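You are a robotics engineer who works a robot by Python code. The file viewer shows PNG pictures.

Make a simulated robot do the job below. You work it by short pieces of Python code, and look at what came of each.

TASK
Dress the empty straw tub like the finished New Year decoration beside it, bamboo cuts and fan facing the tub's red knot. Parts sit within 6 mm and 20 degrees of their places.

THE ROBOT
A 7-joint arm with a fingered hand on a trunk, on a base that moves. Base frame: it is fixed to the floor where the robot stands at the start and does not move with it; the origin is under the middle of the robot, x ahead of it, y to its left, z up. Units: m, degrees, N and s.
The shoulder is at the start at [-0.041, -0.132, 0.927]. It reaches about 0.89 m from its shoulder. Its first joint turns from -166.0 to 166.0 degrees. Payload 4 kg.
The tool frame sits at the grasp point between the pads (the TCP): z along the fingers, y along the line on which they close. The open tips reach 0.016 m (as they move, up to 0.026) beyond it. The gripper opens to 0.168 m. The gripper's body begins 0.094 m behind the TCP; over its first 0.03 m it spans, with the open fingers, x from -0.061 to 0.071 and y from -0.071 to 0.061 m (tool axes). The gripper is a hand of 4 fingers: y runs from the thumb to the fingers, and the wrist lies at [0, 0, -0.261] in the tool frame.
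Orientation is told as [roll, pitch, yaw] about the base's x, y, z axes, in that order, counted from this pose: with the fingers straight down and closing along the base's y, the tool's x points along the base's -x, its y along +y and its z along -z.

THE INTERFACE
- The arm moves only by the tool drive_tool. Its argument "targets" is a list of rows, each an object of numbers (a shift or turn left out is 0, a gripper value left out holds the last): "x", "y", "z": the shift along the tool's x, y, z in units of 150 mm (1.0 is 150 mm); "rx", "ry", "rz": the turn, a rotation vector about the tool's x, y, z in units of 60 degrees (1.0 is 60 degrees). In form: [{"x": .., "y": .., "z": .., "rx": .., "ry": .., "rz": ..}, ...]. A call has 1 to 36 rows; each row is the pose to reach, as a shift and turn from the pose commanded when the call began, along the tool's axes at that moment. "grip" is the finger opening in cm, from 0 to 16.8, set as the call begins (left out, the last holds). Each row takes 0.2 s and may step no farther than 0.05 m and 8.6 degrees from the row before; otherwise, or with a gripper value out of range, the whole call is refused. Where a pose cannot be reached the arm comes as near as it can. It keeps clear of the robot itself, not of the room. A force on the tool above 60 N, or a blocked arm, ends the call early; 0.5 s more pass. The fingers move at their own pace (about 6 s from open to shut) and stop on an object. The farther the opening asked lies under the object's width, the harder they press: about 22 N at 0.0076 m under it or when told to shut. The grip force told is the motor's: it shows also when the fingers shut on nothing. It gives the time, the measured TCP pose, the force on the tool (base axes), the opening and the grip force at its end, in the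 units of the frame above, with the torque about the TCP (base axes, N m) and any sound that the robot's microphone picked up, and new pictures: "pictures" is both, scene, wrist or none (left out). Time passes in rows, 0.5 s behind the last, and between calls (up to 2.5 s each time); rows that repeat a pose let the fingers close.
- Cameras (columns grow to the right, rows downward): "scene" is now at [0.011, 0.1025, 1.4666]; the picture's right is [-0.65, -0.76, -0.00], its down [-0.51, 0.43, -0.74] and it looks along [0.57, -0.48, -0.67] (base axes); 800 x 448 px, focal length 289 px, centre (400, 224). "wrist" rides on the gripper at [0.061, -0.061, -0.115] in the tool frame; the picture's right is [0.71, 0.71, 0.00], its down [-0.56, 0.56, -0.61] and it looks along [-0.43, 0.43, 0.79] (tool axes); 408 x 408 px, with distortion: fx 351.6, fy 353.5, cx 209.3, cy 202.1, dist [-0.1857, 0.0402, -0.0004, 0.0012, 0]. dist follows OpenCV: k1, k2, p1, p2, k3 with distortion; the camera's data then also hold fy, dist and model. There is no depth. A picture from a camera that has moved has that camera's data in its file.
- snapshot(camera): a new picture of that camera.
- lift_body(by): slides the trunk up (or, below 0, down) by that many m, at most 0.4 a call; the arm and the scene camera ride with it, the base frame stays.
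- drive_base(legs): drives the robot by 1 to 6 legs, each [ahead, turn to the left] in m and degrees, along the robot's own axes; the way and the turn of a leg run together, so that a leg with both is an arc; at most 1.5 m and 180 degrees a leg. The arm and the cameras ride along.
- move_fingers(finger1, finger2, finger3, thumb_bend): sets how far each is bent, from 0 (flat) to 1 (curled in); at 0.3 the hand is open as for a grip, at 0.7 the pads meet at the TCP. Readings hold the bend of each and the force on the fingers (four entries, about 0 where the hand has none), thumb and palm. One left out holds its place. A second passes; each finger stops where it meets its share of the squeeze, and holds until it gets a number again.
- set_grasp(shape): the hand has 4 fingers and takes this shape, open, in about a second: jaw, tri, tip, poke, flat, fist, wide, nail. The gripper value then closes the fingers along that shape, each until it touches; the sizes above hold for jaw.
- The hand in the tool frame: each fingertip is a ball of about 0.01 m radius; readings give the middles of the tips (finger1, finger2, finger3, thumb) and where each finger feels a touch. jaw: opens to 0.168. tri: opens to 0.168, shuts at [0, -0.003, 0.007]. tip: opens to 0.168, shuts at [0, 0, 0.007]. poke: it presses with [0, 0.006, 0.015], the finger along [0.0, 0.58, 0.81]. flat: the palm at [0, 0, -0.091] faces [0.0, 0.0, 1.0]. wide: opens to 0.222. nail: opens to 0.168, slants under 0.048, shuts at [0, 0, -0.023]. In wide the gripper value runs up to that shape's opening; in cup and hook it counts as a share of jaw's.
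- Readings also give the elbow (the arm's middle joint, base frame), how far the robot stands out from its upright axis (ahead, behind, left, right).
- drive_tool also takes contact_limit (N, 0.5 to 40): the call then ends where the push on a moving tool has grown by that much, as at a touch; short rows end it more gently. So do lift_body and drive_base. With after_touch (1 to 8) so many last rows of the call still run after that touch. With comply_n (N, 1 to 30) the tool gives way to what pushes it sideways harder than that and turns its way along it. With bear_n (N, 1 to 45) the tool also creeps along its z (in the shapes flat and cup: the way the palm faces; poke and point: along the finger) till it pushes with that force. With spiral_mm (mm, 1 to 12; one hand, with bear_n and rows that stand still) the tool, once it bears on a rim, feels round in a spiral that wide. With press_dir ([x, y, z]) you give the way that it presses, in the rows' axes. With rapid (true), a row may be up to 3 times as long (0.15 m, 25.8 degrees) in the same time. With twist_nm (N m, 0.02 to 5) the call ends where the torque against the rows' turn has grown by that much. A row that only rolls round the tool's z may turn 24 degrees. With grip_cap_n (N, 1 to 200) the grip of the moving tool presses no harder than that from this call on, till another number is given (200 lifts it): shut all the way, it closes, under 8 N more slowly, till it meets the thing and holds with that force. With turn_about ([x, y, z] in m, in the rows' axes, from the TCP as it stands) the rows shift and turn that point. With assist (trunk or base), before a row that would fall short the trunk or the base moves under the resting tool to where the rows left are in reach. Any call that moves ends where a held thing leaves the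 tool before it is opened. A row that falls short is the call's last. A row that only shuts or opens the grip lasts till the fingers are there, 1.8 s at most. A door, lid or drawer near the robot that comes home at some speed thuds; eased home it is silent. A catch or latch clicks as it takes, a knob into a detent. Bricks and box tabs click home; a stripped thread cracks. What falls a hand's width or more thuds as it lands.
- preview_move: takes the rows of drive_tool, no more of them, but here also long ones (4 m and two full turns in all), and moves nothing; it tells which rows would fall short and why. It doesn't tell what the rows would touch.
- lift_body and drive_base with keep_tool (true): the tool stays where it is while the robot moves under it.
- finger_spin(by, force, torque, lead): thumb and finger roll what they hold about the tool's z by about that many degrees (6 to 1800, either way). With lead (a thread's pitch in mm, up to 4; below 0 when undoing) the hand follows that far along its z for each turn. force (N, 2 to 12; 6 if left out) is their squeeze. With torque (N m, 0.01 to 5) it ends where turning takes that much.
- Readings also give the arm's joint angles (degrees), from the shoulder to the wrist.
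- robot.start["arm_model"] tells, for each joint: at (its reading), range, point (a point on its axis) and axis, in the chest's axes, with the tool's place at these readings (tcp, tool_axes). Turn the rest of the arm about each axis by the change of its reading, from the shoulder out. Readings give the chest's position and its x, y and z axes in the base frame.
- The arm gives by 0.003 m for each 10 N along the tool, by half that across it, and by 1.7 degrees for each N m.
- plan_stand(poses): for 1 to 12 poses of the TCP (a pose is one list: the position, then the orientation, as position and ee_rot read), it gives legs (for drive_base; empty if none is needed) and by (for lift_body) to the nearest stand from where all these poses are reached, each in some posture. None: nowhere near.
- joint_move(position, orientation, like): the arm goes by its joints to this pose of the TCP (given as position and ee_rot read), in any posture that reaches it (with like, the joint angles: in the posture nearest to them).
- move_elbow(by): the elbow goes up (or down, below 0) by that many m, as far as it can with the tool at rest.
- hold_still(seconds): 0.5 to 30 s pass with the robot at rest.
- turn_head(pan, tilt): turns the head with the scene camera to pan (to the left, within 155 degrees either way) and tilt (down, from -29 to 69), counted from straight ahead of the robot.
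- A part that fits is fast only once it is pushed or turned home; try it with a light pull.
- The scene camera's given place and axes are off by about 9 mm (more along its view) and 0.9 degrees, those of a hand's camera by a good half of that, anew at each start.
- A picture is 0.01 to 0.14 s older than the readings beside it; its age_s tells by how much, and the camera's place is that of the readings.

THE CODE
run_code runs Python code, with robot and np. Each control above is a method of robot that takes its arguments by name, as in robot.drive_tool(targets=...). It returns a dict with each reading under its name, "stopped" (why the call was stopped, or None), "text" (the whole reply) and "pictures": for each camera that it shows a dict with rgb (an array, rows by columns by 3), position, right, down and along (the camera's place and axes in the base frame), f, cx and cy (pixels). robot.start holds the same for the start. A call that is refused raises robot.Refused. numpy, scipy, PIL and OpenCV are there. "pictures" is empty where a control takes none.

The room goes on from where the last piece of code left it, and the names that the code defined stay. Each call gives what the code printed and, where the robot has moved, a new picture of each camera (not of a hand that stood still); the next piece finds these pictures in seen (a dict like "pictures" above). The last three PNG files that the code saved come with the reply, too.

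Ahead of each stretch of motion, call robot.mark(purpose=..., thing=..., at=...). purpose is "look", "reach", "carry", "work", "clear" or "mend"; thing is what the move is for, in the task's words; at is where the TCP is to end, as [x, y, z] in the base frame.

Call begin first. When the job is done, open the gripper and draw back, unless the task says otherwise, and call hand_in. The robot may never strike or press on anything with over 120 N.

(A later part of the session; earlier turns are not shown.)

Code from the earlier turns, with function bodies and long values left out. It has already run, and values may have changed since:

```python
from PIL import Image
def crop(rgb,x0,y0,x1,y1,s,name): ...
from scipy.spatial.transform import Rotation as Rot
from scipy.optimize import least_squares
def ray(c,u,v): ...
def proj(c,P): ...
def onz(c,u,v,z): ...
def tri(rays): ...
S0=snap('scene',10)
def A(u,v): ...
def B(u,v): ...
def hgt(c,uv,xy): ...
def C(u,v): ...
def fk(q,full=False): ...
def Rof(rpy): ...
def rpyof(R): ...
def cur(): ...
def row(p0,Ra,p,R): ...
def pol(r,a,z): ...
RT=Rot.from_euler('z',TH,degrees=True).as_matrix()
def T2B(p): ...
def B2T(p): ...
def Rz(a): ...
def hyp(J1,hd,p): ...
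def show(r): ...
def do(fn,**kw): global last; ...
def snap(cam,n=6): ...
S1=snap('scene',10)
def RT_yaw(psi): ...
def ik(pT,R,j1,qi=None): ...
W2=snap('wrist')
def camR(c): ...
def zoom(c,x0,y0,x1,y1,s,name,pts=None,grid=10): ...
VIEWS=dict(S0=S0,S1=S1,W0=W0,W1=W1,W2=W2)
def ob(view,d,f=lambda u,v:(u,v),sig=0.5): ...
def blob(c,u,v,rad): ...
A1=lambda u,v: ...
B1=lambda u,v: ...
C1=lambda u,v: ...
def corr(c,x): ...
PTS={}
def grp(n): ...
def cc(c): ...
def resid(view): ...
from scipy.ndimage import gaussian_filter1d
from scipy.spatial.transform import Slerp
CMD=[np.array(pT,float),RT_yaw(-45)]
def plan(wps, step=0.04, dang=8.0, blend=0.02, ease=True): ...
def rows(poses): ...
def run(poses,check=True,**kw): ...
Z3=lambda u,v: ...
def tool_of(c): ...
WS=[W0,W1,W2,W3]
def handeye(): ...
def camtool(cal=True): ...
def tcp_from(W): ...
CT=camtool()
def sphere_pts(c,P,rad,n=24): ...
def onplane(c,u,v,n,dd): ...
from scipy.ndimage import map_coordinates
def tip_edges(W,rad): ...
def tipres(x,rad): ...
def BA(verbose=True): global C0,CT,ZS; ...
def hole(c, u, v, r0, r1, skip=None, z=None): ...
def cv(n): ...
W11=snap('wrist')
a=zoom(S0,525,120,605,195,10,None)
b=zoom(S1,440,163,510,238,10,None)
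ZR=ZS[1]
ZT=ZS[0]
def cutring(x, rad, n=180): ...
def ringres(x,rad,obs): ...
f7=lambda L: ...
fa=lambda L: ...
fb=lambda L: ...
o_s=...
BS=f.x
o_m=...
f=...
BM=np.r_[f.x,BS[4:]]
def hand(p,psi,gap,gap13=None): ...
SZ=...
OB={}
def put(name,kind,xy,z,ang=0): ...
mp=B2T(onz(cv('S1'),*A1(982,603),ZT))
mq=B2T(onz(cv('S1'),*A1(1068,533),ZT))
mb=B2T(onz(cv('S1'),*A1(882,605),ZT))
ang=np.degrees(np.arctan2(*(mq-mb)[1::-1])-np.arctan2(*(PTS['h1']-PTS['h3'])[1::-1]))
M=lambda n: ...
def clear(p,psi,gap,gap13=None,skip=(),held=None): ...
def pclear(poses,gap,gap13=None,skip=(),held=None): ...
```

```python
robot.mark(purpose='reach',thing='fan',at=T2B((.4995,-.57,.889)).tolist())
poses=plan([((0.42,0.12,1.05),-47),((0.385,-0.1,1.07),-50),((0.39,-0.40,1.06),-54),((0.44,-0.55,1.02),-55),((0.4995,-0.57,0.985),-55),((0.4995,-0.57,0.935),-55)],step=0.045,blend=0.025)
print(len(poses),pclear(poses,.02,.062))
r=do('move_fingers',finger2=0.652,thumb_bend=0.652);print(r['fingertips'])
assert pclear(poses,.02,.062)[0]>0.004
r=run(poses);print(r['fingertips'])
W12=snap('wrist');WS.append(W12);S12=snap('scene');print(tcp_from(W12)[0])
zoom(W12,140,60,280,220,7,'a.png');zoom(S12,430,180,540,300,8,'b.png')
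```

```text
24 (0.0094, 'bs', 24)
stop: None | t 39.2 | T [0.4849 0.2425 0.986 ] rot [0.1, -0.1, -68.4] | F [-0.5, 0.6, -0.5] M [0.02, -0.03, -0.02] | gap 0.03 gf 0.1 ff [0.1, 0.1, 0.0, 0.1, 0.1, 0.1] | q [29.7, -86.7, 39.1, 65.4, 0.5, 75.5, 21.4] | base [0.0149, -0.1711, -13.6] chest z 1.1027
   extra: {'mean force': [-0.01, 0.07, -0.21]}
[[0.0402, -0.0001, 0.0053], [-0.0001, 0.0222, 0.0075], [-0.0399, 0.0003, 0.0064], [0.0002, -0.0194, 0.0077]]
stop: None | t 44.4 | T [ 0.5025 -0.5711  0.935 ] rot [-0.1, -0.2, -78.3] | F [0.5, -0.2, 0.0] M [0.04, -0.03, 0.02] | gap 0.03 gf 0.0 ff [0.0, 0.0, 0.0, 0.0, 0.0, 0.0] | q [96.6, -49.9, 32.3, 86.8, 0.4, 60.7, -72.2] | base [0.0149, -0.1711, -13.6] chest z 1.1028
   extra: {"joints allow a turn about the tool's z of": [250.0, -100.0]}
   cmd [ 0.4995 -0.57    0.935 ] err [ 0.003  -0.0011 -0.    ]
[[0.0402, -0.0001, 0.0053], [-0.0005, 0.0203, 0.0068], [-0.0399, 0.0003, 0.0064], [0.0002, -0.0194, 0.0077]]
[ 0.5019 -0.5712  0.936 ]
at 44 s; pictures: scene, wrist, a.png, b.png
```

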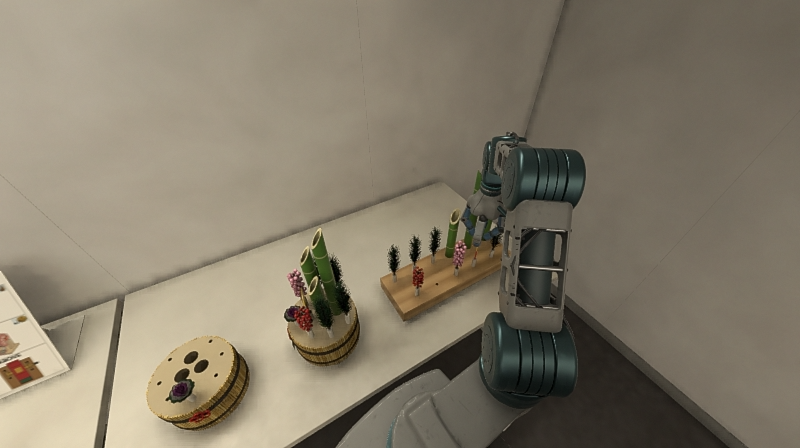

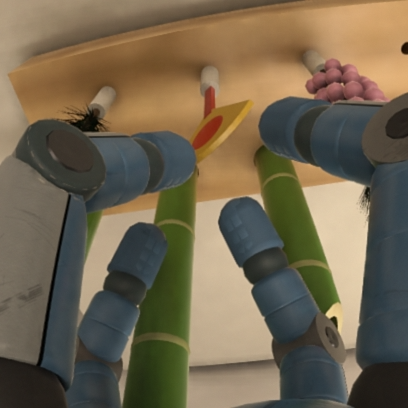

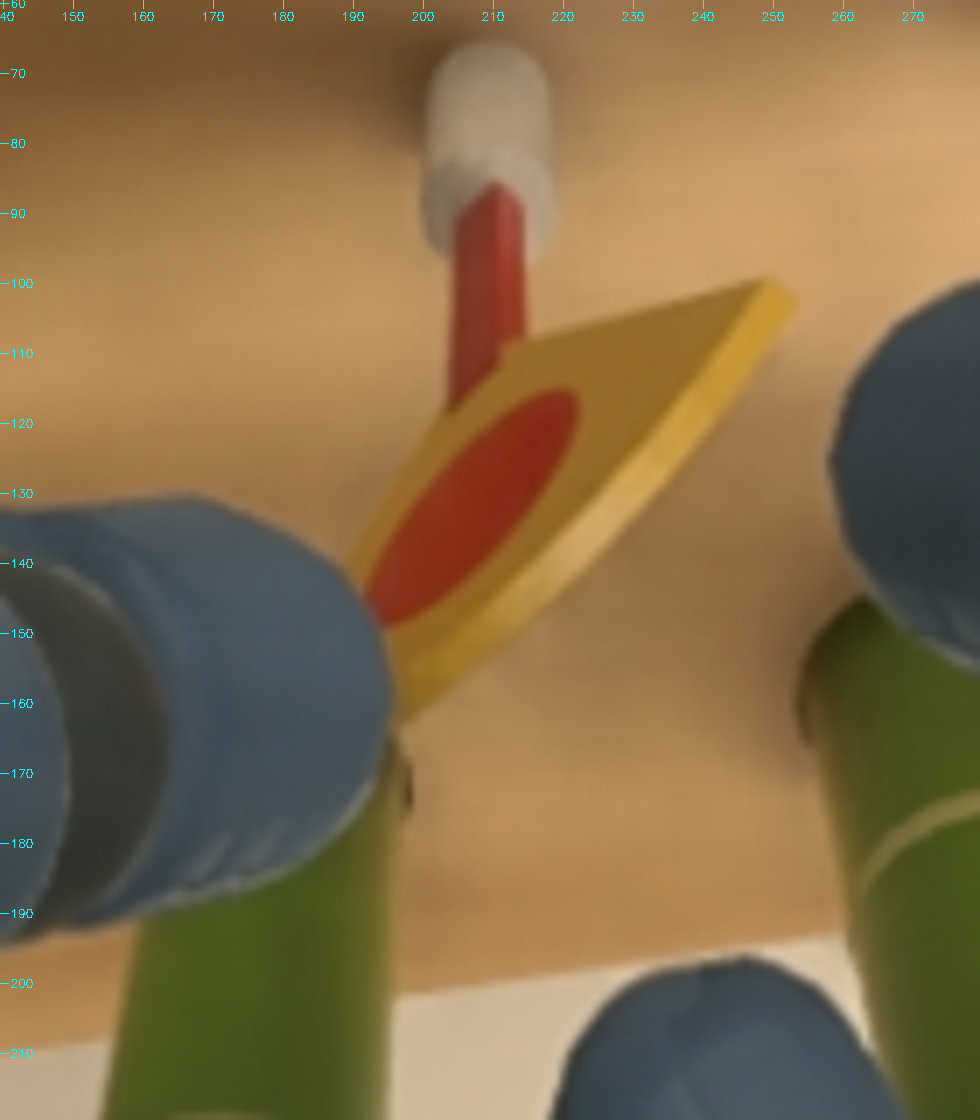

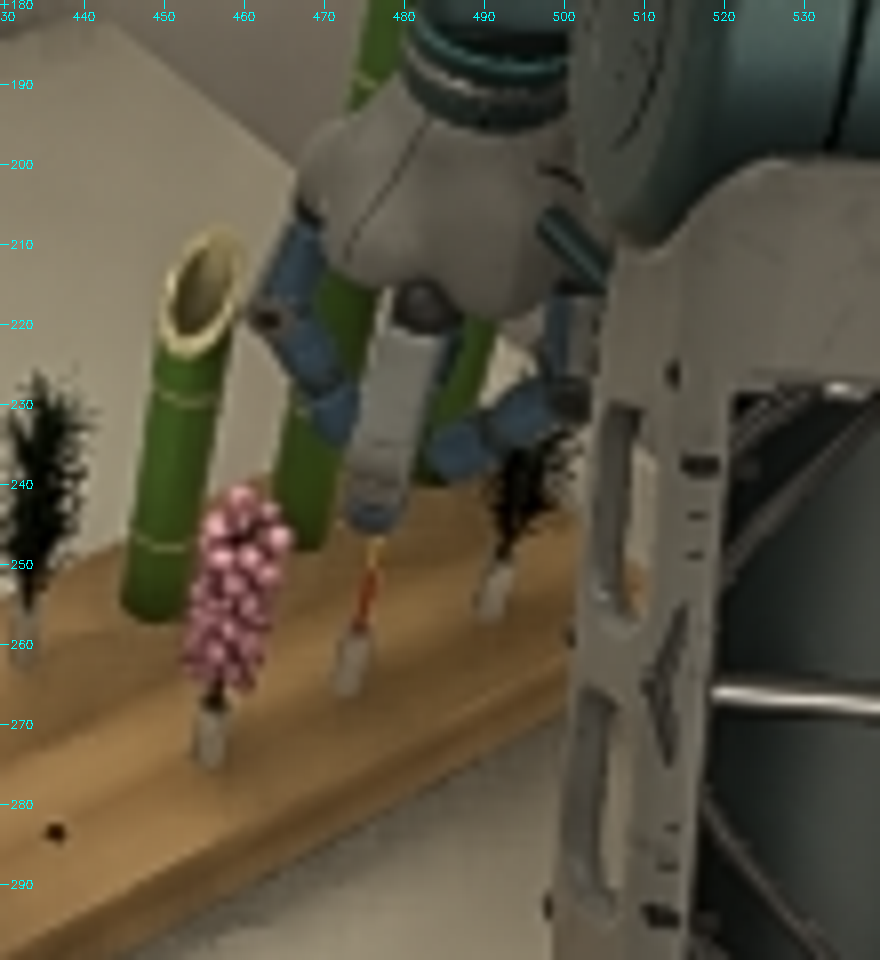

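```python
VIEWS['W12']=W12
ob('W12',dict(b_fan=(209.3,74),t_fan=(209.3,89.5),sun=(207.2,132),fcorner=(251,101),c3=(7.5,74.5)),sig=0.6)
ob('W2',dict(sun=(118,175),fcorner=(138.3,164.8)),sig=0.5)
BA(False);print({n:PTS[n] for n in('b_fan','t_fan','sun','fcorner')});resid('W12')
d=PTS['fcorner']-PTS['sun'];print(np.degrees(np.arctan2(d[1],d[0])))
nrm=T2B([np.cos(np.radians(215)),np.sin(np.radians(215)),0])
for uv in[(245,111),(235,124),(225,136),(215,146),(205,155),(199,159)]: print(B2T(onplane(cv('W12'),*uv,nrm,nrm@T2B(PTS['fcorner']))))
```

```text
cal {'scene': array([-0.0026,  0.0085,  0.0083, -0.0114, -0.0075,  0.0026]), 'wrist': array([-0.    , -0.002 ,  0.0076,  0.0073,  0.0023, -0.0005])} sd [0.002  0.003  0.0012 0.0034 0.0019 0.0016 0.0002 0.0003 0.0006 0.0013
 0.0014 0.0012] Z [0.8467 0.7869 0.8192] [0.001  0.0011 0.0012] tip r 0.00974911910021787 cam in tool [ 0.0592 -0.0585 -0.1092]
{'S0': 0.59, 'S1': 0.42, 'S8': 0.17, 'S9': 0.17, 'W1': 0.52, 'W11': 0.15, 'W12': 0.23, 'W2': 0.38, 'W3': 0.25, 'W4': 0.79, 'W6': 0.21, 'W8': 0.21, 'W9': 0.19}
{'b_fan': array([ 0.4982, -0.5702,  0.7869]), 't_fan': array([ 0.499 , -0.5699,  0.8192]), 'sun': array([ 0.4979, -0.5709,  0.8841]), 'fcorner': array([ 0.4832, -0.5475,  0.8888])}
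b_fan [-0.2158 -0.4947]
t_fan [ 0.2171 -0.1799]
sun [-0.1127 -0.5064]
fcorner [-0.0283 -0.4489]
c3 [ 0.0516 -0.4029]
122.12859384409725
[ 0.4857 -0.5511  0.8936]
[ 0.4894 -0.5564  0.8978]
[ 0.4931 -0.5617  0.9009]
[ 0.4967 -0.5669  0.9022]
[ 0.5005 -0.5722  0.9025]
[ 0.5028 -0.5755  0.9013]
at 44 s; pictures: none, as the robot has not moved
```

```python
def sync(W):
    p,R=tcp_from(W);CMD[0]=0.6*p+0.4*B2T(W['r']['position'])
sync(W12)
r=run(plan([((0.4992,-0.570,0.922),-55),((0.4992,-0.570,0.893),-55)],step=0.01,blend=.004),grip_cap_n=10,contact_limit=4)
W13=snap('wrist');WS.append(W13)
if not r['stopped']:
    r=do('move_fingers',finger2=0.75,thumb_bend=0.75);print(r['fingertips'],r['bend'])
W14=snap('wrist')
a=zoom(W13,130,70,290,260,5,None,grid=20);b=zoom(W14,130,70,290,260,5,None,grid=20);Image.fromarray(np.hstack([a,b])).save('a.png')
```

```text
stop: None | t 46.6 | T [ 0.4991 -0.571   0.8936] rot [-0.1, -0.2, -78.3] | F [-0.2, 1.1, -0.8] M [-0.01, -0.01, -0.02] | gap 0.03 gf 0.1 ff [0.0, 0.0, 0.0, 0.0, 0.1, 0.0] | q [99.2, -53.2, 37.0, 88.3, 0.3, 54.6, -71.5] | base [0.0149, -0.1711, -13.6] chest z 1.1024
   extra: {"joints allow a turn about the tool's z of": [250.0, -100.0]}
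   cmd [ 0.4992 -0.57    0.893 ] err [-0.0001 -0.001   0.0006]
stop: None | t 47.9 | T [ 0.4991 -0.571   0.8938] rot [-0.1, -0.2, -78.3] | F [0.2, -0.2, -0.7] M [0.02, 0.0, 0.02] | gap 0.0256 gf 4.7 ff [0.0, 4.3, 0.1, 0.1, 4.4, 0.0] | q [99.2, -53.2, 36.9, 88.3, 0.3, 54.6, -71.5] | base [0.0149, -0.1711, -13.6] chest z 1.1024
   extra: {'mean force': [0.1, -0.02, 0.06], 'touch': [None, [-0.0001, 0.0054, 0.0047], None, [-0.0005, 0.0025, 0.0048]]}
[[0.0402, -0.0001, 0.0053], [0.0, 0.0125, 0.0046], [-0.0399, 0.0003, 0.0064], [-0.0004, -0.0063, 0.0039]] [0.55, 0.7, 0.55, 0.73]
at 48 s; pictures: scene, wrist, a.png
```

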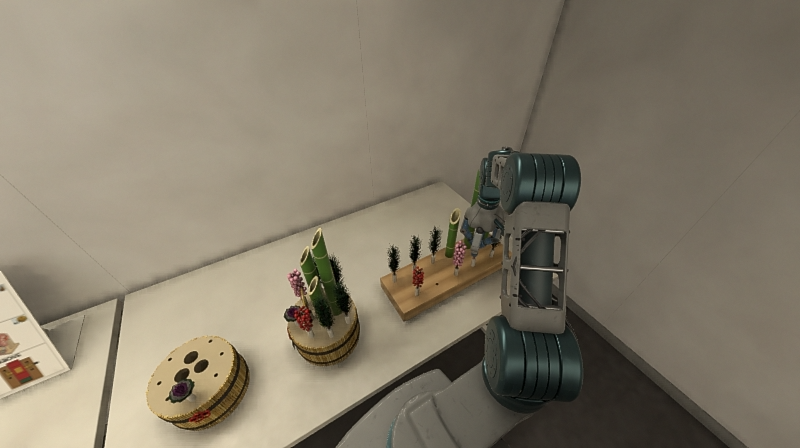

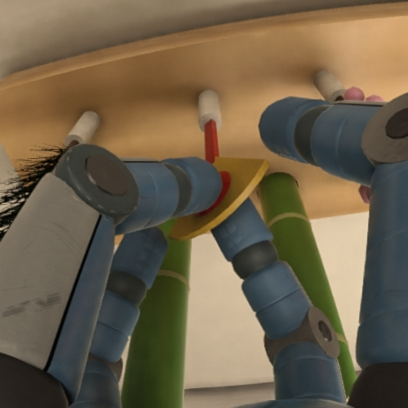

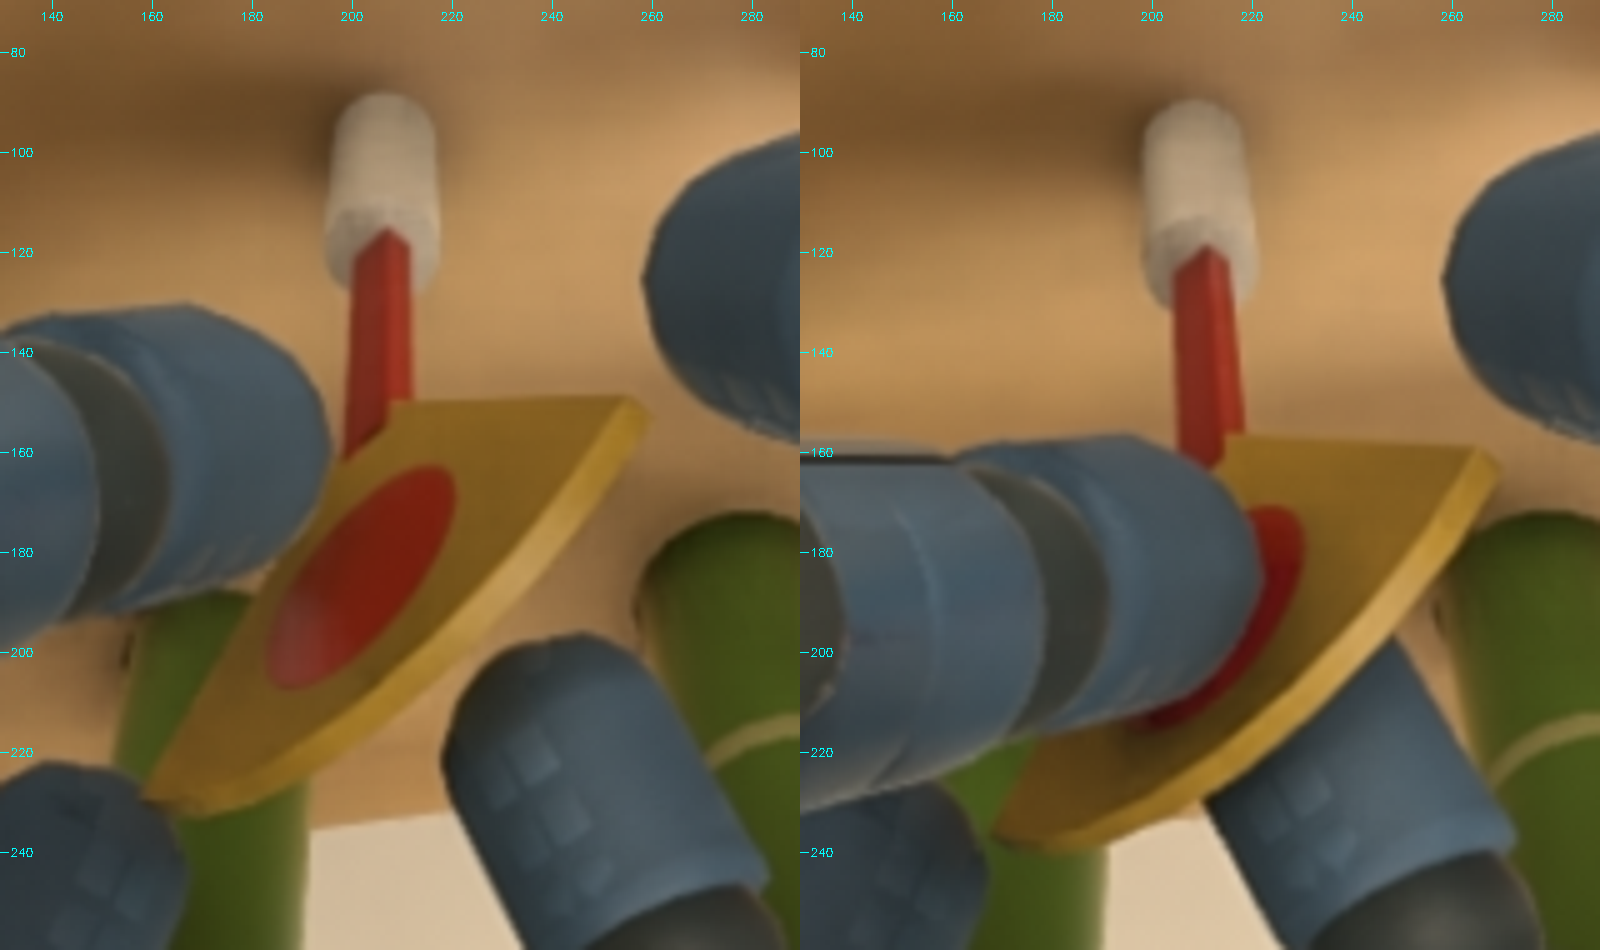

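```python
robot.mark(purpose='carry',thing='fan',at=T2B(PTS['hf']+[0,0,.107]).tolist())
r=run(plan([(CMD[0]+[-.001,0,.06],-55)],step=0.015));print(r['fingertips'])
W15=snap('wrist');WS.append(W15);S15=snap('scene')
zoom(W15,150,45,290,245,6,'a.png');zoom(S15,455,225,505,275,16,'b.png')
```

```text
stop: None | t 49.8 | T [ 0.4989 -0.5692  0.9537] rot [-0.1, -0.2, -78.3] | F [0.3, 0.0, -0.3] M [-0.02, -0.02, -0.03] | gap 0.0257 gf 5.5 ff [0.0, 6.0, 0.0, 0.0, 5.8, 0.0] | q [97.6, -51.1, 30.4, 86.1, 0.4, 63.4, -72.0] | base [0.0149, -0.1711, -13.6] chest z 1.1024
   extra: {'touch': [None, [-0.0006, 0.0084, 0.0053], None, [0.0002, 0.0051, 0.0043]], "joints allow a turn about the tool's z of": [250.0, -100.0]}
   cmd [ 0.4982 -0.57    0.953 ] err [0.0007 0.0008 0.0007]
[[0.0402, -0.0001, 0.0053], [0.0006, 0.0154, 0.0059], [-0.0399, 0.0003, 0.0064], [-0.0006, -0.0023, 0.0024]]
at 50 s; pictures: scene, wrist, a.png, b.png
```

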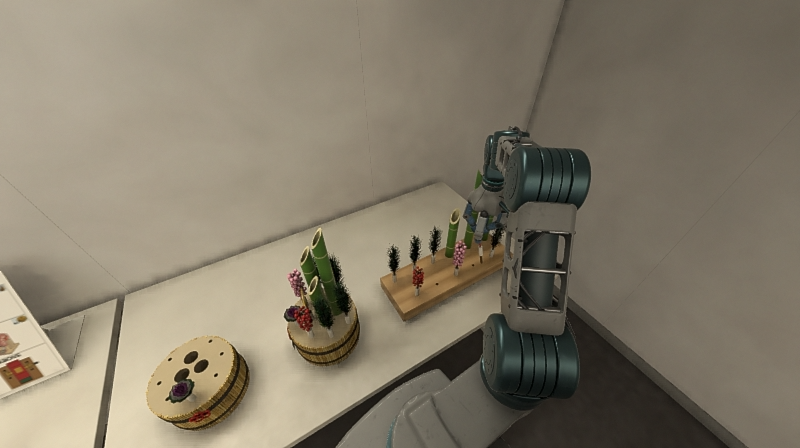

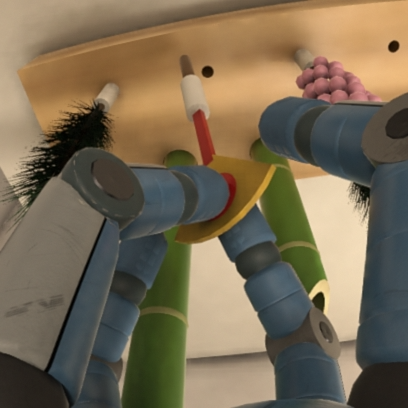

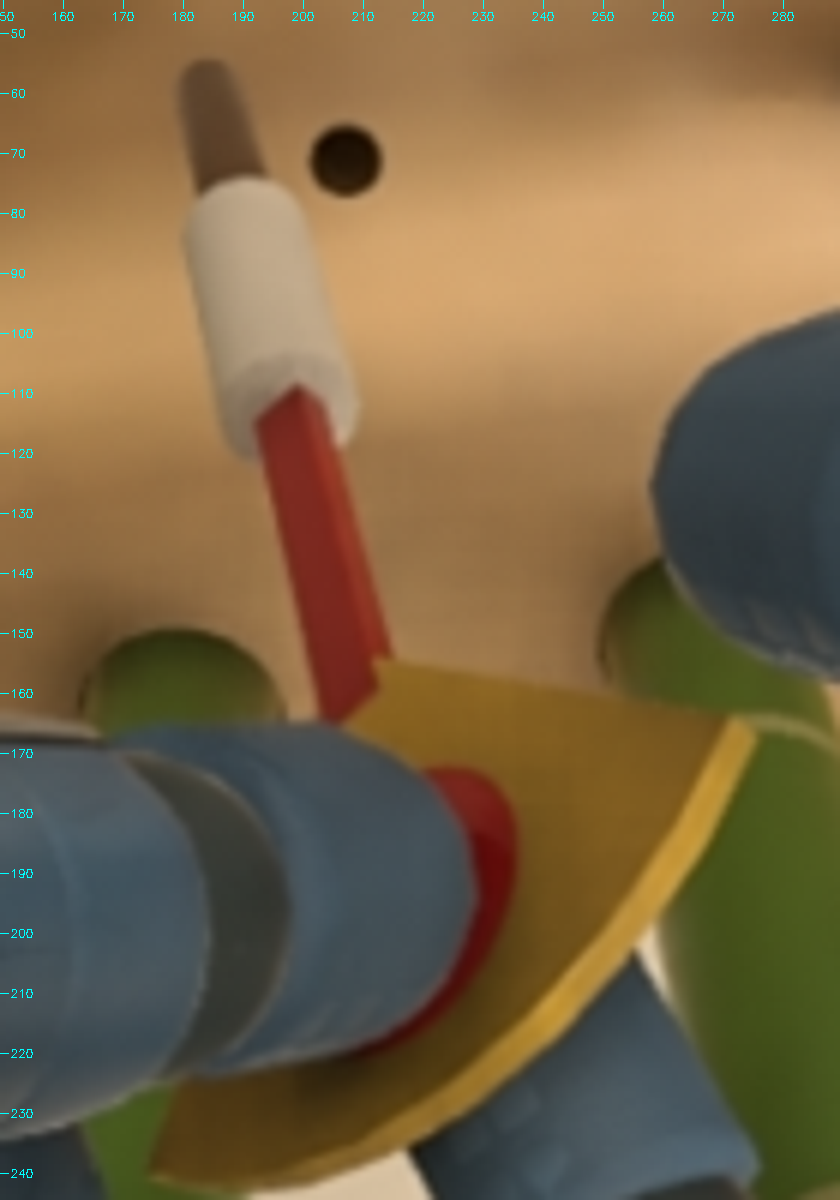

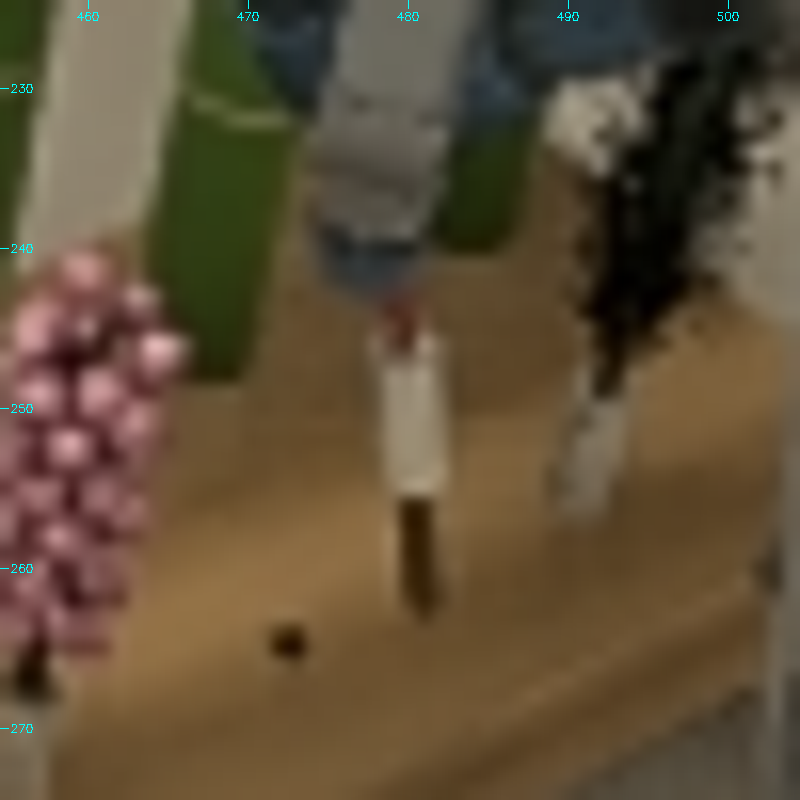

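```python
VIEWS.update(W15=W15,S15=S15)
h=hole(W15,207,71,3,9,z=ZR);print(h[1:]);ob('W15',dict(r_fan=h[0]),sig=.3);ob('S15',dict(r_fan=blob(S15,472.5,264.7,2.3),b_kale=blob(S15,436.5,283.4,2.5)),sig=.15)
h=hole(W15,393.5,46.5,3,9,z=ZR);print(h[1:]);ob('W15',dict(b_kale=h[0]),sig=.3)
BA(False);ZT,ZR=ZS[:2]
def atdist(c,uv,P,L):
    o,d=ray(c,*uv);b=(o-P)@d;s=-b+np.sqrt(b*b-((o-P)@(o-P)-L*L));return o+s*d
pin=np.array([0,.0066,.0042])
for uv,L in(((197.8,113.5),.070),((190.3,84),.1022),((184,58.5),.135)):
    P=atdist(CT,uv,pin,L);print(P,(P-pin)/L)
pt,Rt=tcp_from(W15)
for uw,us in(((184,58.5),(480.8,262.4)),((190.3,84),(480.4,254.8))):
    P,e=tri([ray(cv('W15'),*uw),ray(cv('S15'),*us)]);q=Rt.T@(P-T2B(pt));print(q,e,np.linalg.norm(q-pin))
```

```text
(np.float64(0.0046874250211949384), array([ 0.4979, -0.5705,  0.7869]), np.float64(0.03633545132387169))
(np.float64(0.004686286159394707), array([ 0.4969, -0.4207,  0.7869]), np.float64(0.0424094264190899))
cal {'scene': array([-0.0028,  0.0085,  0.0083, -0.0115, -0.0071,  0.0028]), 'wrist': array([-0.0002, -0.0018,  0.0076,  0.0074,  0.0026, -0.    ])} sd [0.0019 0.003  0.0012 0.0034 0.0019 0.0015 0.0002 0.0003 0.0006 0.0012
 0.0013 0.0011] Z [0.8467 0.7868 0.8191] [0.001  0.0009 0.0011] tip r 0.009736383811856436 cam in tool [ 0.0592 -0.0585 -0.1093]
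{'S0': 0.59, 'S1': 0.42, 'S15': 0.37, 'S8': 0.15, 'S9': 0.18, 'W1': 0.54, 'W11': 0.16, 'W12': 0.23, 'W15': 0.16, 'W2': 0.39, 'W3': 0.25, 'W4': 0.83, 'W6': 0.32, 'W8': 0.13, 'W9': 0.21}
[-0.0003 -0.0072  0.0728] [-0.005  -0.1977  0.9803]
[ 0.0003 -0.0155  0.104 ] [ 0.0032 -0.2162  0.9763]
[ 0.0018 -0.0248  0.1355] [ 0.0132 -0.2326  0.9725]
[-0.     -0.0231  0.1434] [0.00017671790225247578, 0.0001767179022524331] 0.14234481651056285
[-0.0009 -0.0148  0.1095] [0.0008009179615745475, 0.0008009179615745169] 0.10749556657402647
at 50 s; pictures: none, as the robot has not moved
```

```python
FM=dict(ca=(.0275,0,-.102),cb=(-.0275,0,-.102),ct=(0,0,-.0323),c0=(0,0,0),tip=(0,0,.034))   # z down like the tool
def fitfan(wn,ow,sn,os):
    pt,Rt=tcp_from(VIEWS[wn])
    def res(x):
        R=Rot.from_rotvec(x[3:]).as_matrix();W=lambda n:T2B(pt)+Rt@(x[:3]+R@FM[n])
        return np.concatenate([(proj(cv(wn),W(n))-uv)/.6 for n,uv in ow.items()]+[(proj(cv(sn),W(n))-uv)/.4 for n,uv in os.items()])
    f=least_squares(res,[0,-.015,.105,.2,0,0]);print(f.fun);return f.x[:3],Rot.from_rotvec(f.x[3:]).as_matrix()
Fp,FR=fitfan('W15',dict(ca=(274,165.5),cb=(174.5,240.5),ct=(197.8,113.5),c0=(190.3,84),tip=(184,58.5)),'S15',dict(tip=(480.8,262.4),c0=(480.4,254.8)))
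print(Fp,Rot.from_matrix(FR).as_rotvec(degrees=True))
Rpl=RT_yaw(-89.6)@FR.T
def tcp_for(PT,R,ptool): return np.array(PT)-B2T(R@ptool)
hov=tcp_for(PTS['hf']+[0,0,.034+.02],Rpl,Fp);print(hov,rpyof(Rpl))
Rmid=Slerp([0,1],Rot.from_matrix([CMD[1],Rpl]))
poses=plan([(CMD[0]+[-.02,0,.03],None),((0.41,-0.54,1.03),None),((0.39,-0.35,1.07),Rmid(.3).as_matrix()),((0.385,-0.1,1.08),Rmid(.6).as_matrix()),((0.42,0.10,1.08),Rmid(.9).as_matrix()),(hov+[0,0,.065],Rpl),(hov,Rpl)],step=0.036,blend=0.02)
print(len(poses),pclear(poses,.003,.062,('fan',),[(0,.14,.008)]),robot.preview_move(targets=rows(poses))['text'])
```

```text
[-0.5452  1.4169  1.0925 -1.0527 -0.6383 -2.6943  0.139  -1.0161  0.8958
  2.1215  1.1403 -2.7702  0.6537 -2.6083]
[ 0.001  -0.0156  0.1029] [13.4619  0.4953  0.8288]
[0.5136 0.2434 1.0044] [  13.4583   -0.5877 -112.3367]
31 (0.0188, 'bt', 1) every row is in reach
fingertips at the last pose, as now bent (base frame): [[0.584, 0.057, 0.997], [0.582, 0.014, 1.001], [0.554, -0.017, 0.998], [0.566, 0.021, 1.001]]
at 50 s; pictures: scene, wrist
```

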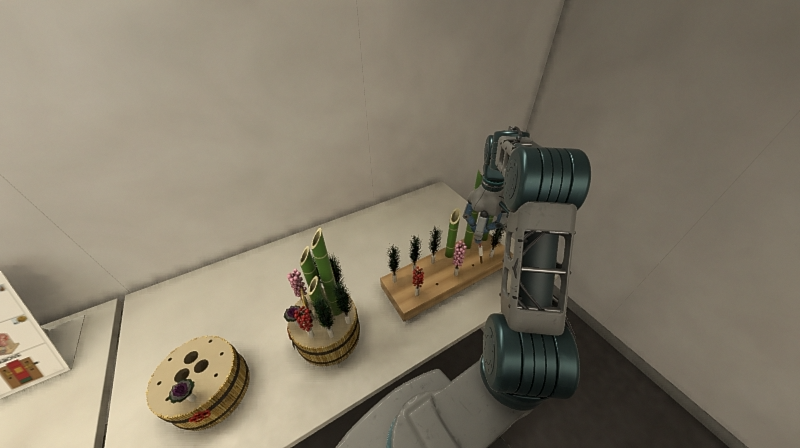

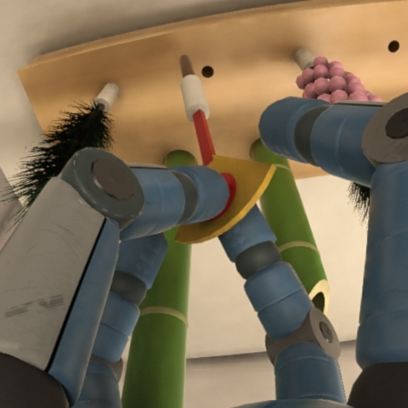

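```python
r=run(poses);print(r['fingertips'])
W16=snap('wrist');WS.append(W16);S16=snap('scene');print(tcp_from(W16)[0])
HN=['h1','h2','h3','h5','h6','h7','hf','hs','hm','ht']
zoom(W16,90,10,310,200,6,'a.png',[proj(cc(W16),T2B(PTS[n])) for n in HN]);zoom(S16,155,350,215,405,16,'b.png',[proj(cc(S16),T2B(PTS[n])) for n in HN],grid=5)
```

```text
stop: None | t 56.5 | T [0.5135 0.2458 1.0022] rot [13.5, -1.0, -112.4] | F [0.6, 0.9, -0.2] M [0.0, 0.03, 0.05] | gap 0.0257 gf 6.1 ff [0.0, 6.0, 0.0, 0.0, 5.8, 0.0] | q [22.2, -88.5, 34.4, 71.6, 36.4, 67.3, 40.6] | base [0.0149, -0.1711, -13.6] chest z 1.1014
   extra: {'touch': [None, [0.0002, 0.0078, 0.0056], None, [0.0006, 0.006, 0.0039]], "joints allow a turn about the tool's z of": [170.0, -220.0]}
   cmd [0.5136 0.2434 1.0044] err [-0.0001  0.0024 -0.0022]
[[0.0402, -0.0001, 0.0053], [0.0006, 0.0154, 0.0059], [-0.0399, 0.0003, 0.0064], [-0.0006, -0.0023, 0.0024]]
[0.5133 0.2458 1.004 ]
at 56 s; pictures: scene, wrist, a.png, b.png
```

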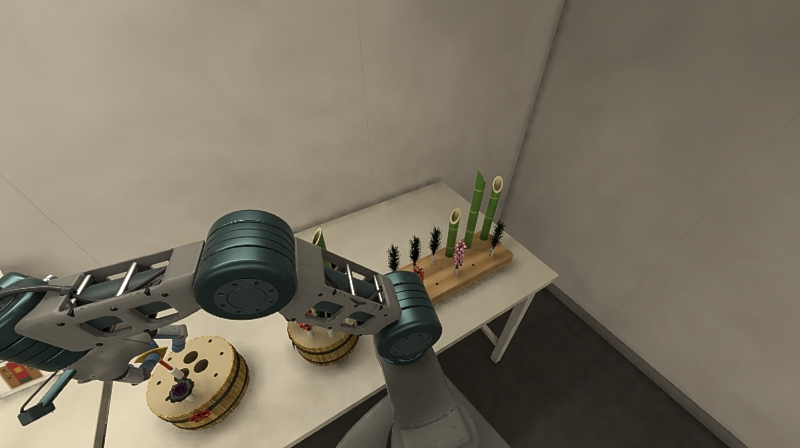

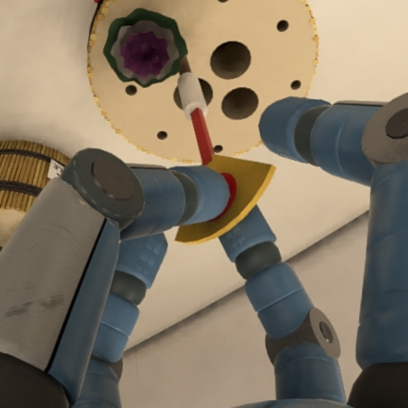

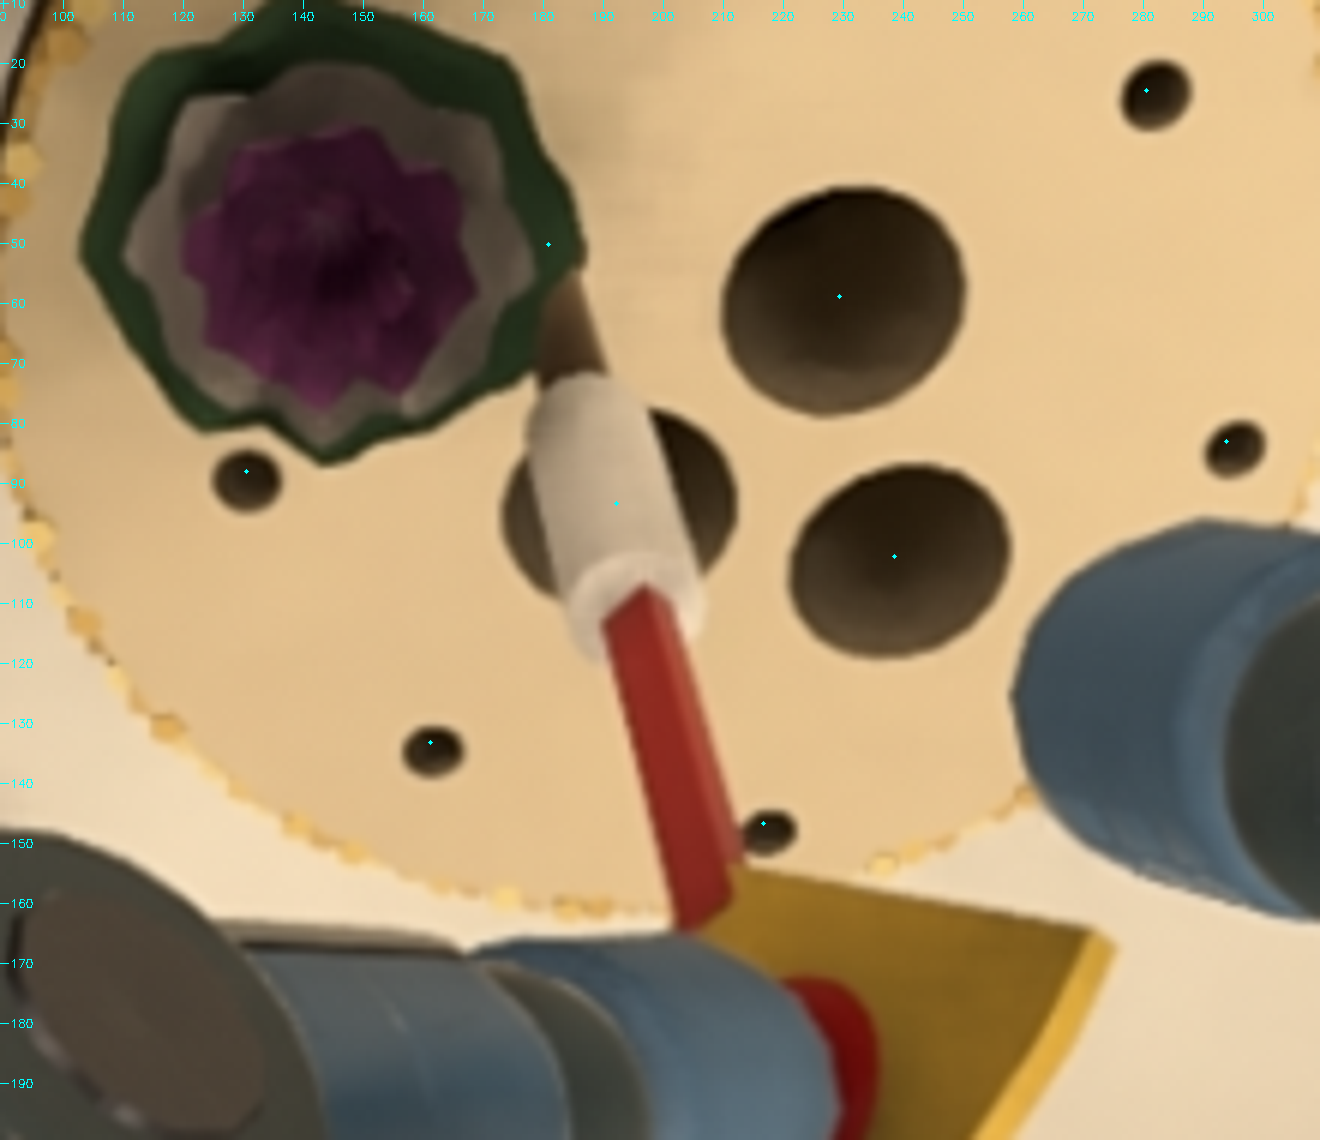

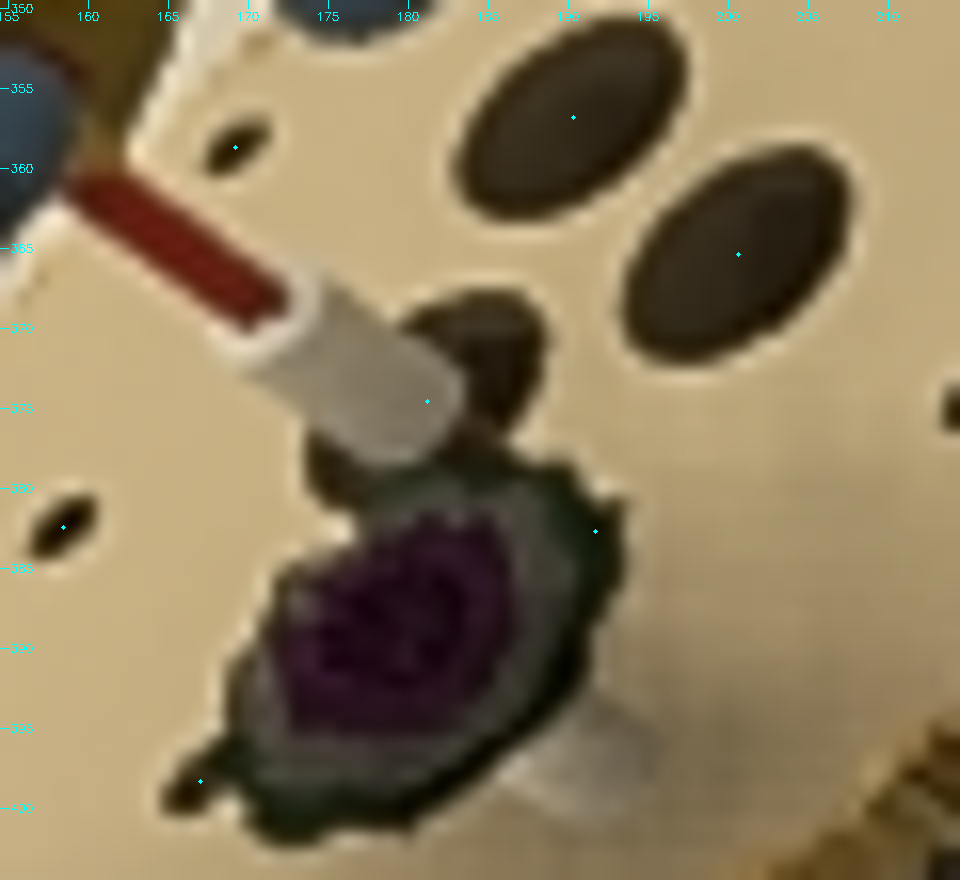

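```python
def addholes(vn,names,sig=None):
    c=VIEWS[vn];c2=cc(c)
    for n in names:
        P=T2B(PTS[n]);uv=proj(c2,P);big=n in('hs','hm','ht')
        if c['cam']=='scene' and not big: ob(vn,{n:blob(c,*uv,3.3)},sig=sig or .15);continue
        rp=(.0157 if big else .0045)*c['f']/((P-c2['position'])@c2['along'])
        h=hole(c,*uv,rp*.6-1,rp*1.15+2.5,z=PTS[n][2]);ob(vn,{n:h[0]},sig=sig or (.3 if c['cam']=='wrist' else .15));print(n,np.round((h[2]-PTS[n])[:2]*1000,1),round(h[1]*1000,1),end='; ')
    print()
VIEWS.update(W16=W16,S16=S16)
addholes('W16',['h2','h3','h6','h7','hm','ht']);addholes('S16',['h1','h2','h3','h6','h7','hs','ht'])
BA(False);ZT,ZR=ZS[:2];print({n:PTS[n] for n in HN})
def sil(c,P,ax,h0,h1,rad,arc0=True,arc1=False,n=8):
    # outline of a cylinder (axis ax points up) seen from c: 3D points and tangents
    v=c['position']-P;v-=ax*(v@ax);D=np.linalg.norm(v);v/=D;w=np.cross(ax,v);al=np.arccos(rad/D);X=[];T=[]
    e=lambda a:v*np.cos(a)+w*np.sin(a)
    for sg in(-1,1):
        for h in np.linspace(h0,h1,n): X.append(P+ax*h+rad*e(sg*al));T.append(ax)
    for h,on in((h0,arc0),(h1,arc1)):
        if on:
            for a in np.linspace(-al*.85,al*.85,n): X.append(P+ax*h+rad*e(a));T.append(e(a+np.pi/2))
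    return np.array(X),np.array(T)
RC=.0066;HC=.032
def sprig_model(c,x,parts):
    P=T2B(x[:3]);ax=T2B([x[3],x[4],1]);ax/=np.linalg.norm(ax);L=[sil(c,P,ax,*p) for p in parts]
    X=np.vstack([l[0] for l in L]);T=np.vstack([l[1] for l in L]);uv=proj(c,X);t=proj(c,X+T*1e-4)-uv;t/=np.linalg.norm(t,axis=1)[:,None]
    return uv,np.stack([-t[:,1],t[:,0]],1)
def edgefit(x0,views,extra=None,rng=(2.5,1.8,1.2),name='a.png'):
    x=np.array(x0,float)
    for R_ in rng:
        D=[]
        for c,parts in views:
            uv,nn=sprig_model(c,x,parts);s=np.arange(-R_-1,R_+1.01,.1)*(1 if c['cam']=='wrist' else .7);g=c['rgb'].astype(float)
            U=uv[:,None]+s[None,:,None]*nn[:,None]
            pr=np.stack([map_coordinates(g[:,:,k],[U[...,1],U[...,0]],order=3) for k in range(3)],-1)
            G=np.linalg.norm(gaussian_filter1d(pr,3,axis=1,order=1),axis=2)[:,10:-10];i=G.argmax(1);ok=(i>0)&(i<G.shape[1]-1);w=np.minimum(1,G.max(1)/2.5)*ok
            D.append((U[np.arange(len(i)),i+10],nn,w))
        def res(x):
            o=[((sprig_model(c,x,p)[0]-E)*nn).sum(1)*w/.4 for (c,p),(E,nn,w) in zip(views,D)]
            return np.concatenate(o+([extra(x)] if extra else []))
        f=least_squares(res,x,x_scale=[.001]*3+[.01]*2,loss='cauchy',f_scale=1.5);x=f.x
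    print('sleeve foot',x[:3],'lean deg',np.degrees(x[3:]),'sd',np.sqrt(np.diag(np.linalg.inv(f.jac.T@f.jac))),'rms',np.sqrt(np.mean(f.fun**2)).round(2),'tip',x[:3]-.036*np.r_[x[3:],1])
    ims=[]
    for c,p in views:
        uv=sprig_model(c,x,p)[0];m=uv.mean(0).astype(int);hw=50 if c['cam']=='wrist' else 20;m=np.clip(m,hw,np.array(c['rgb'].shape[1::-1])-hw)
        ims.append(zoom(c,m[0]-hw,m[1]-hw,m[0]+hw,m[1]+hw,400//hw,None,uv))
    Image.fromarray(np.hstack(ims)).save(name);return x
for uw,us in(((195.5,111),(171,369)),((187.5,80.5),(179.9,375.2))):
    P,e=tri([ray(cv('W16'),*uw),ray(cv('S16'),*us)]);print(B2T(P),e)
pt,Rt=tcp_from(W16);pinT=pt+B2T(Rt@pin);print('pinch',pinT)
def thru(P,s): return lambda x:(x[:2]+x[3:]*(P[2]-x[2])-P[:2])/s
x=edgefit(np.r_[B2T(P),0,0],[(cv('W16'),[(0,HC,RC,True,True),(-.024,-.015,.0035,False,False,4)]),(cv('S16'),[(0,HC,RC,True,True)])],thru(pinT,.0006))
zoom(W16,0,130,90,230,8,'b.png')
```

```text
h2 [ 1.6 -1.1] 4.4; h3 [ 1.  -1.1] 4.5; h6 [1.6 0.5] 4.5; h7 [2.2 0.2] 4.4; hm [ 1.5 -0.3] 15.8; ht [ 1.9 -0.3] 15.8; 
hs [-0.1  0.1] 15.3; ht [-0.2  0. ] 15.3; 
cal {'scene': array([-0.0009,  0.009 ,  0.0076, -0.0103, -0.0089,  0.0043]), 'wrist': array([-0.0002, -0.0021,  0.0076,  0.0065,  0.0026,  0.0002])} sd [0.0017 0.0027 0.0011 0.0031 0.0017 0.0014 0.0002 0.0003 0.0006 0.0012
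 0.0013 0.0011] Z [0.8477 0.787  0.8194] [0.0009 0.0009 0.0011] tip r 0.009709510144294982 cam in tool [ 0.0593 -0.0586 -0.1093]
{'S0': 0.61, 'S1': 0.42, 'S15': 0.35, 'S16': 0.21, 'S8': 0.13, 'S9': 0.2, 'W1': 0.57, 'W11': 0.3, 'W12': 0.23, 'W15': 0.18, 'W16': 0.43, 'W2': 0.39, 'W3': 0.26, 'W4': 0.85, 'W6': 0.23, 'W8': 0.12, 'W9': 0.33}
{'h1': array([0.6107, 0.2001, 0.8478]), 'h2': array([0.5618, 0.1786, 0.8477]), 'h3': array([0.5145, 0.1952, 0.8478]), 'h5': array([0.5138, 0.2915, 0.8478]), 'h6': array([0.5612, 0.3089, 0.8477]), 'h7': array([0.6104, 0.2882, 0.8477]), 'hf': array([0.5223, 0.2435, 0.8477]), 'hs': array([0.5546, 0.2238, 0.8477]), 'hm': array([0.5543, 0.2638, 0.8478]), 'ht': array([0.5895, 0.244 , 0.8478])}
[0.5206 0.2448 0.9309] [5.118013785471025e-05, 5.118013785486613e-05]
[0.5203 0.2444 0.8967] [0.00046313758636037553, 0.00046313758636031216]
pinch [0.5207 0.2459 1.0014]
sleeve foot [0.5203 0.2442 0.8968] lean deg [0.3977 0.9479] sd [0.0002 0.0001 0.0005 0.0064 0.0043] rms 0.71 tip [0.5201 0.2436 0.8608]
at 56 s; pictures: a.png, b.png
```

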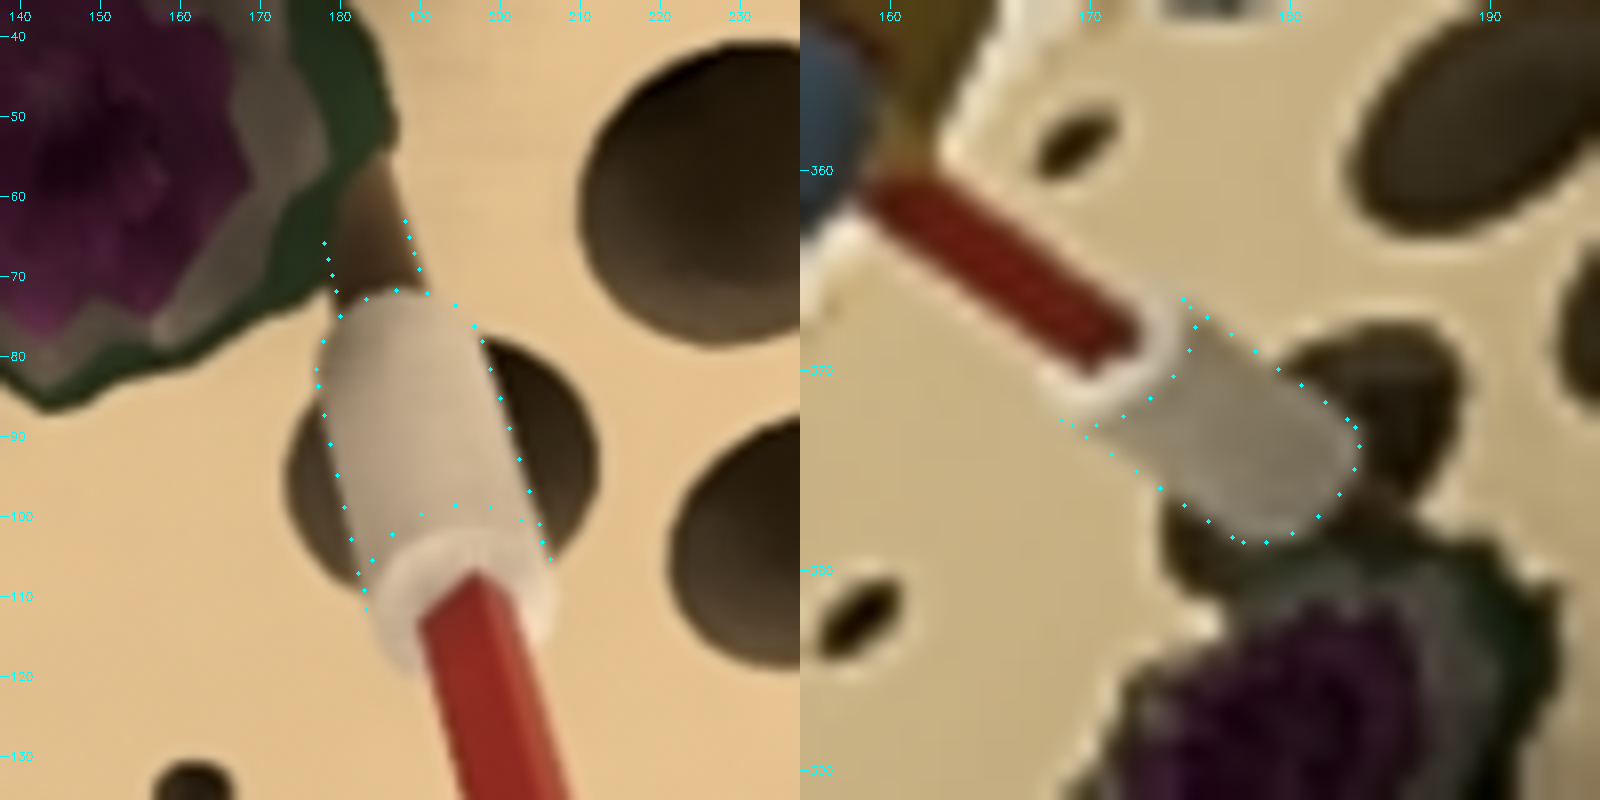

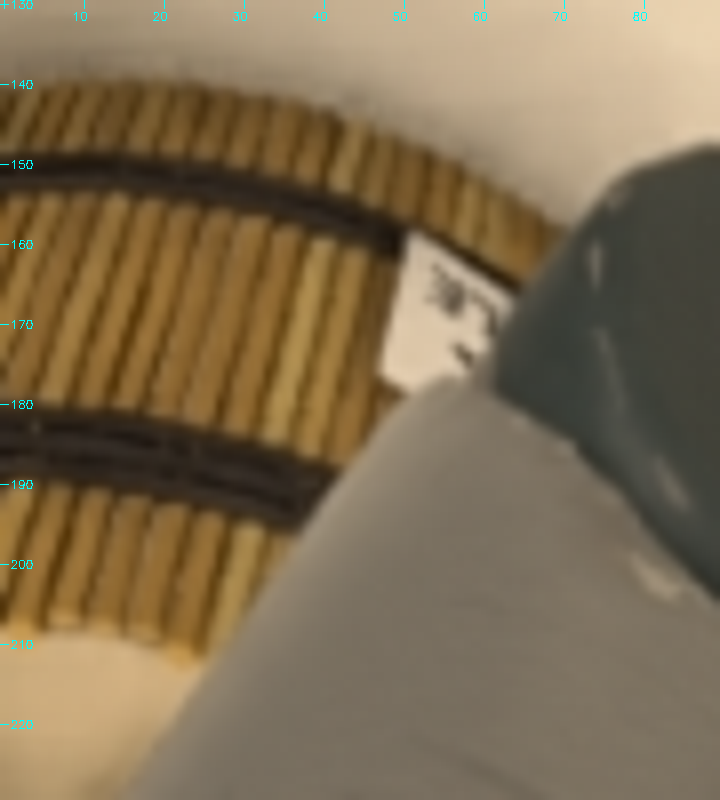

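```python
HC=.0345
c=CMD[0].copy();d=np.r_[PTS['hf'][:2]-[.5201,.2436],0]
poses=plan([(c+d+[0,0,-.006],None),(c+d+[0,0,-.022],None),(c+d+[0,-.0006,-.050],None)],step=0.005,blend=0.002,ease=False)
r=run(poses,contact_limit=3)
W17=snap('wrist');S17=snap('scene');print(tcp_from(W17)[0])
a=zoom(W17,140,40,290,240,4,None,grid=20);b=zoom(S17,150,350,216,400,16,None);Image.fromarray(np.hstack([a,b])).save('a.png')
print(proj(cc(W17),T2B(PTS['hf']+[0,0,HC])),proj(cc(S17),T2B(PTS['hf']+[0,0,HC])))
```

```text
stop: None | t 59.0 | T [0.5155 0.2441 0.9526] rot [13.5, -0.9, -112.4] | F [-0.7, -0.5, 0.3] M [-0.02, -0.01, -0.03] | gap 0.0254 gf 6.1 ff [0.1, 6.2, 0.0, 0.0, 6.1, 0.0] | q [27.4, -92.3, 39.3, 73.7, 28.2, 61.1, 48.2] | base [0.0149, -0.1711, -13.6] chest z 1.1014
   extra: {'touch': [None, [-0.0003, 0.0085, 0.005], None, [0.0006, 0.006, 0.0021]], "joints allow a turn about the tool's z of": [170.0, -220.0]}
   cmd [0.5158 0.2427 0.9544] err [-0.0003  0.0014 -0.0018]
[0.5144 0.2431 0.9518]
[198.2404 112.4189] [183.9122 376.8448]
at 59 s; pictures: scene, wrist, a.png
```

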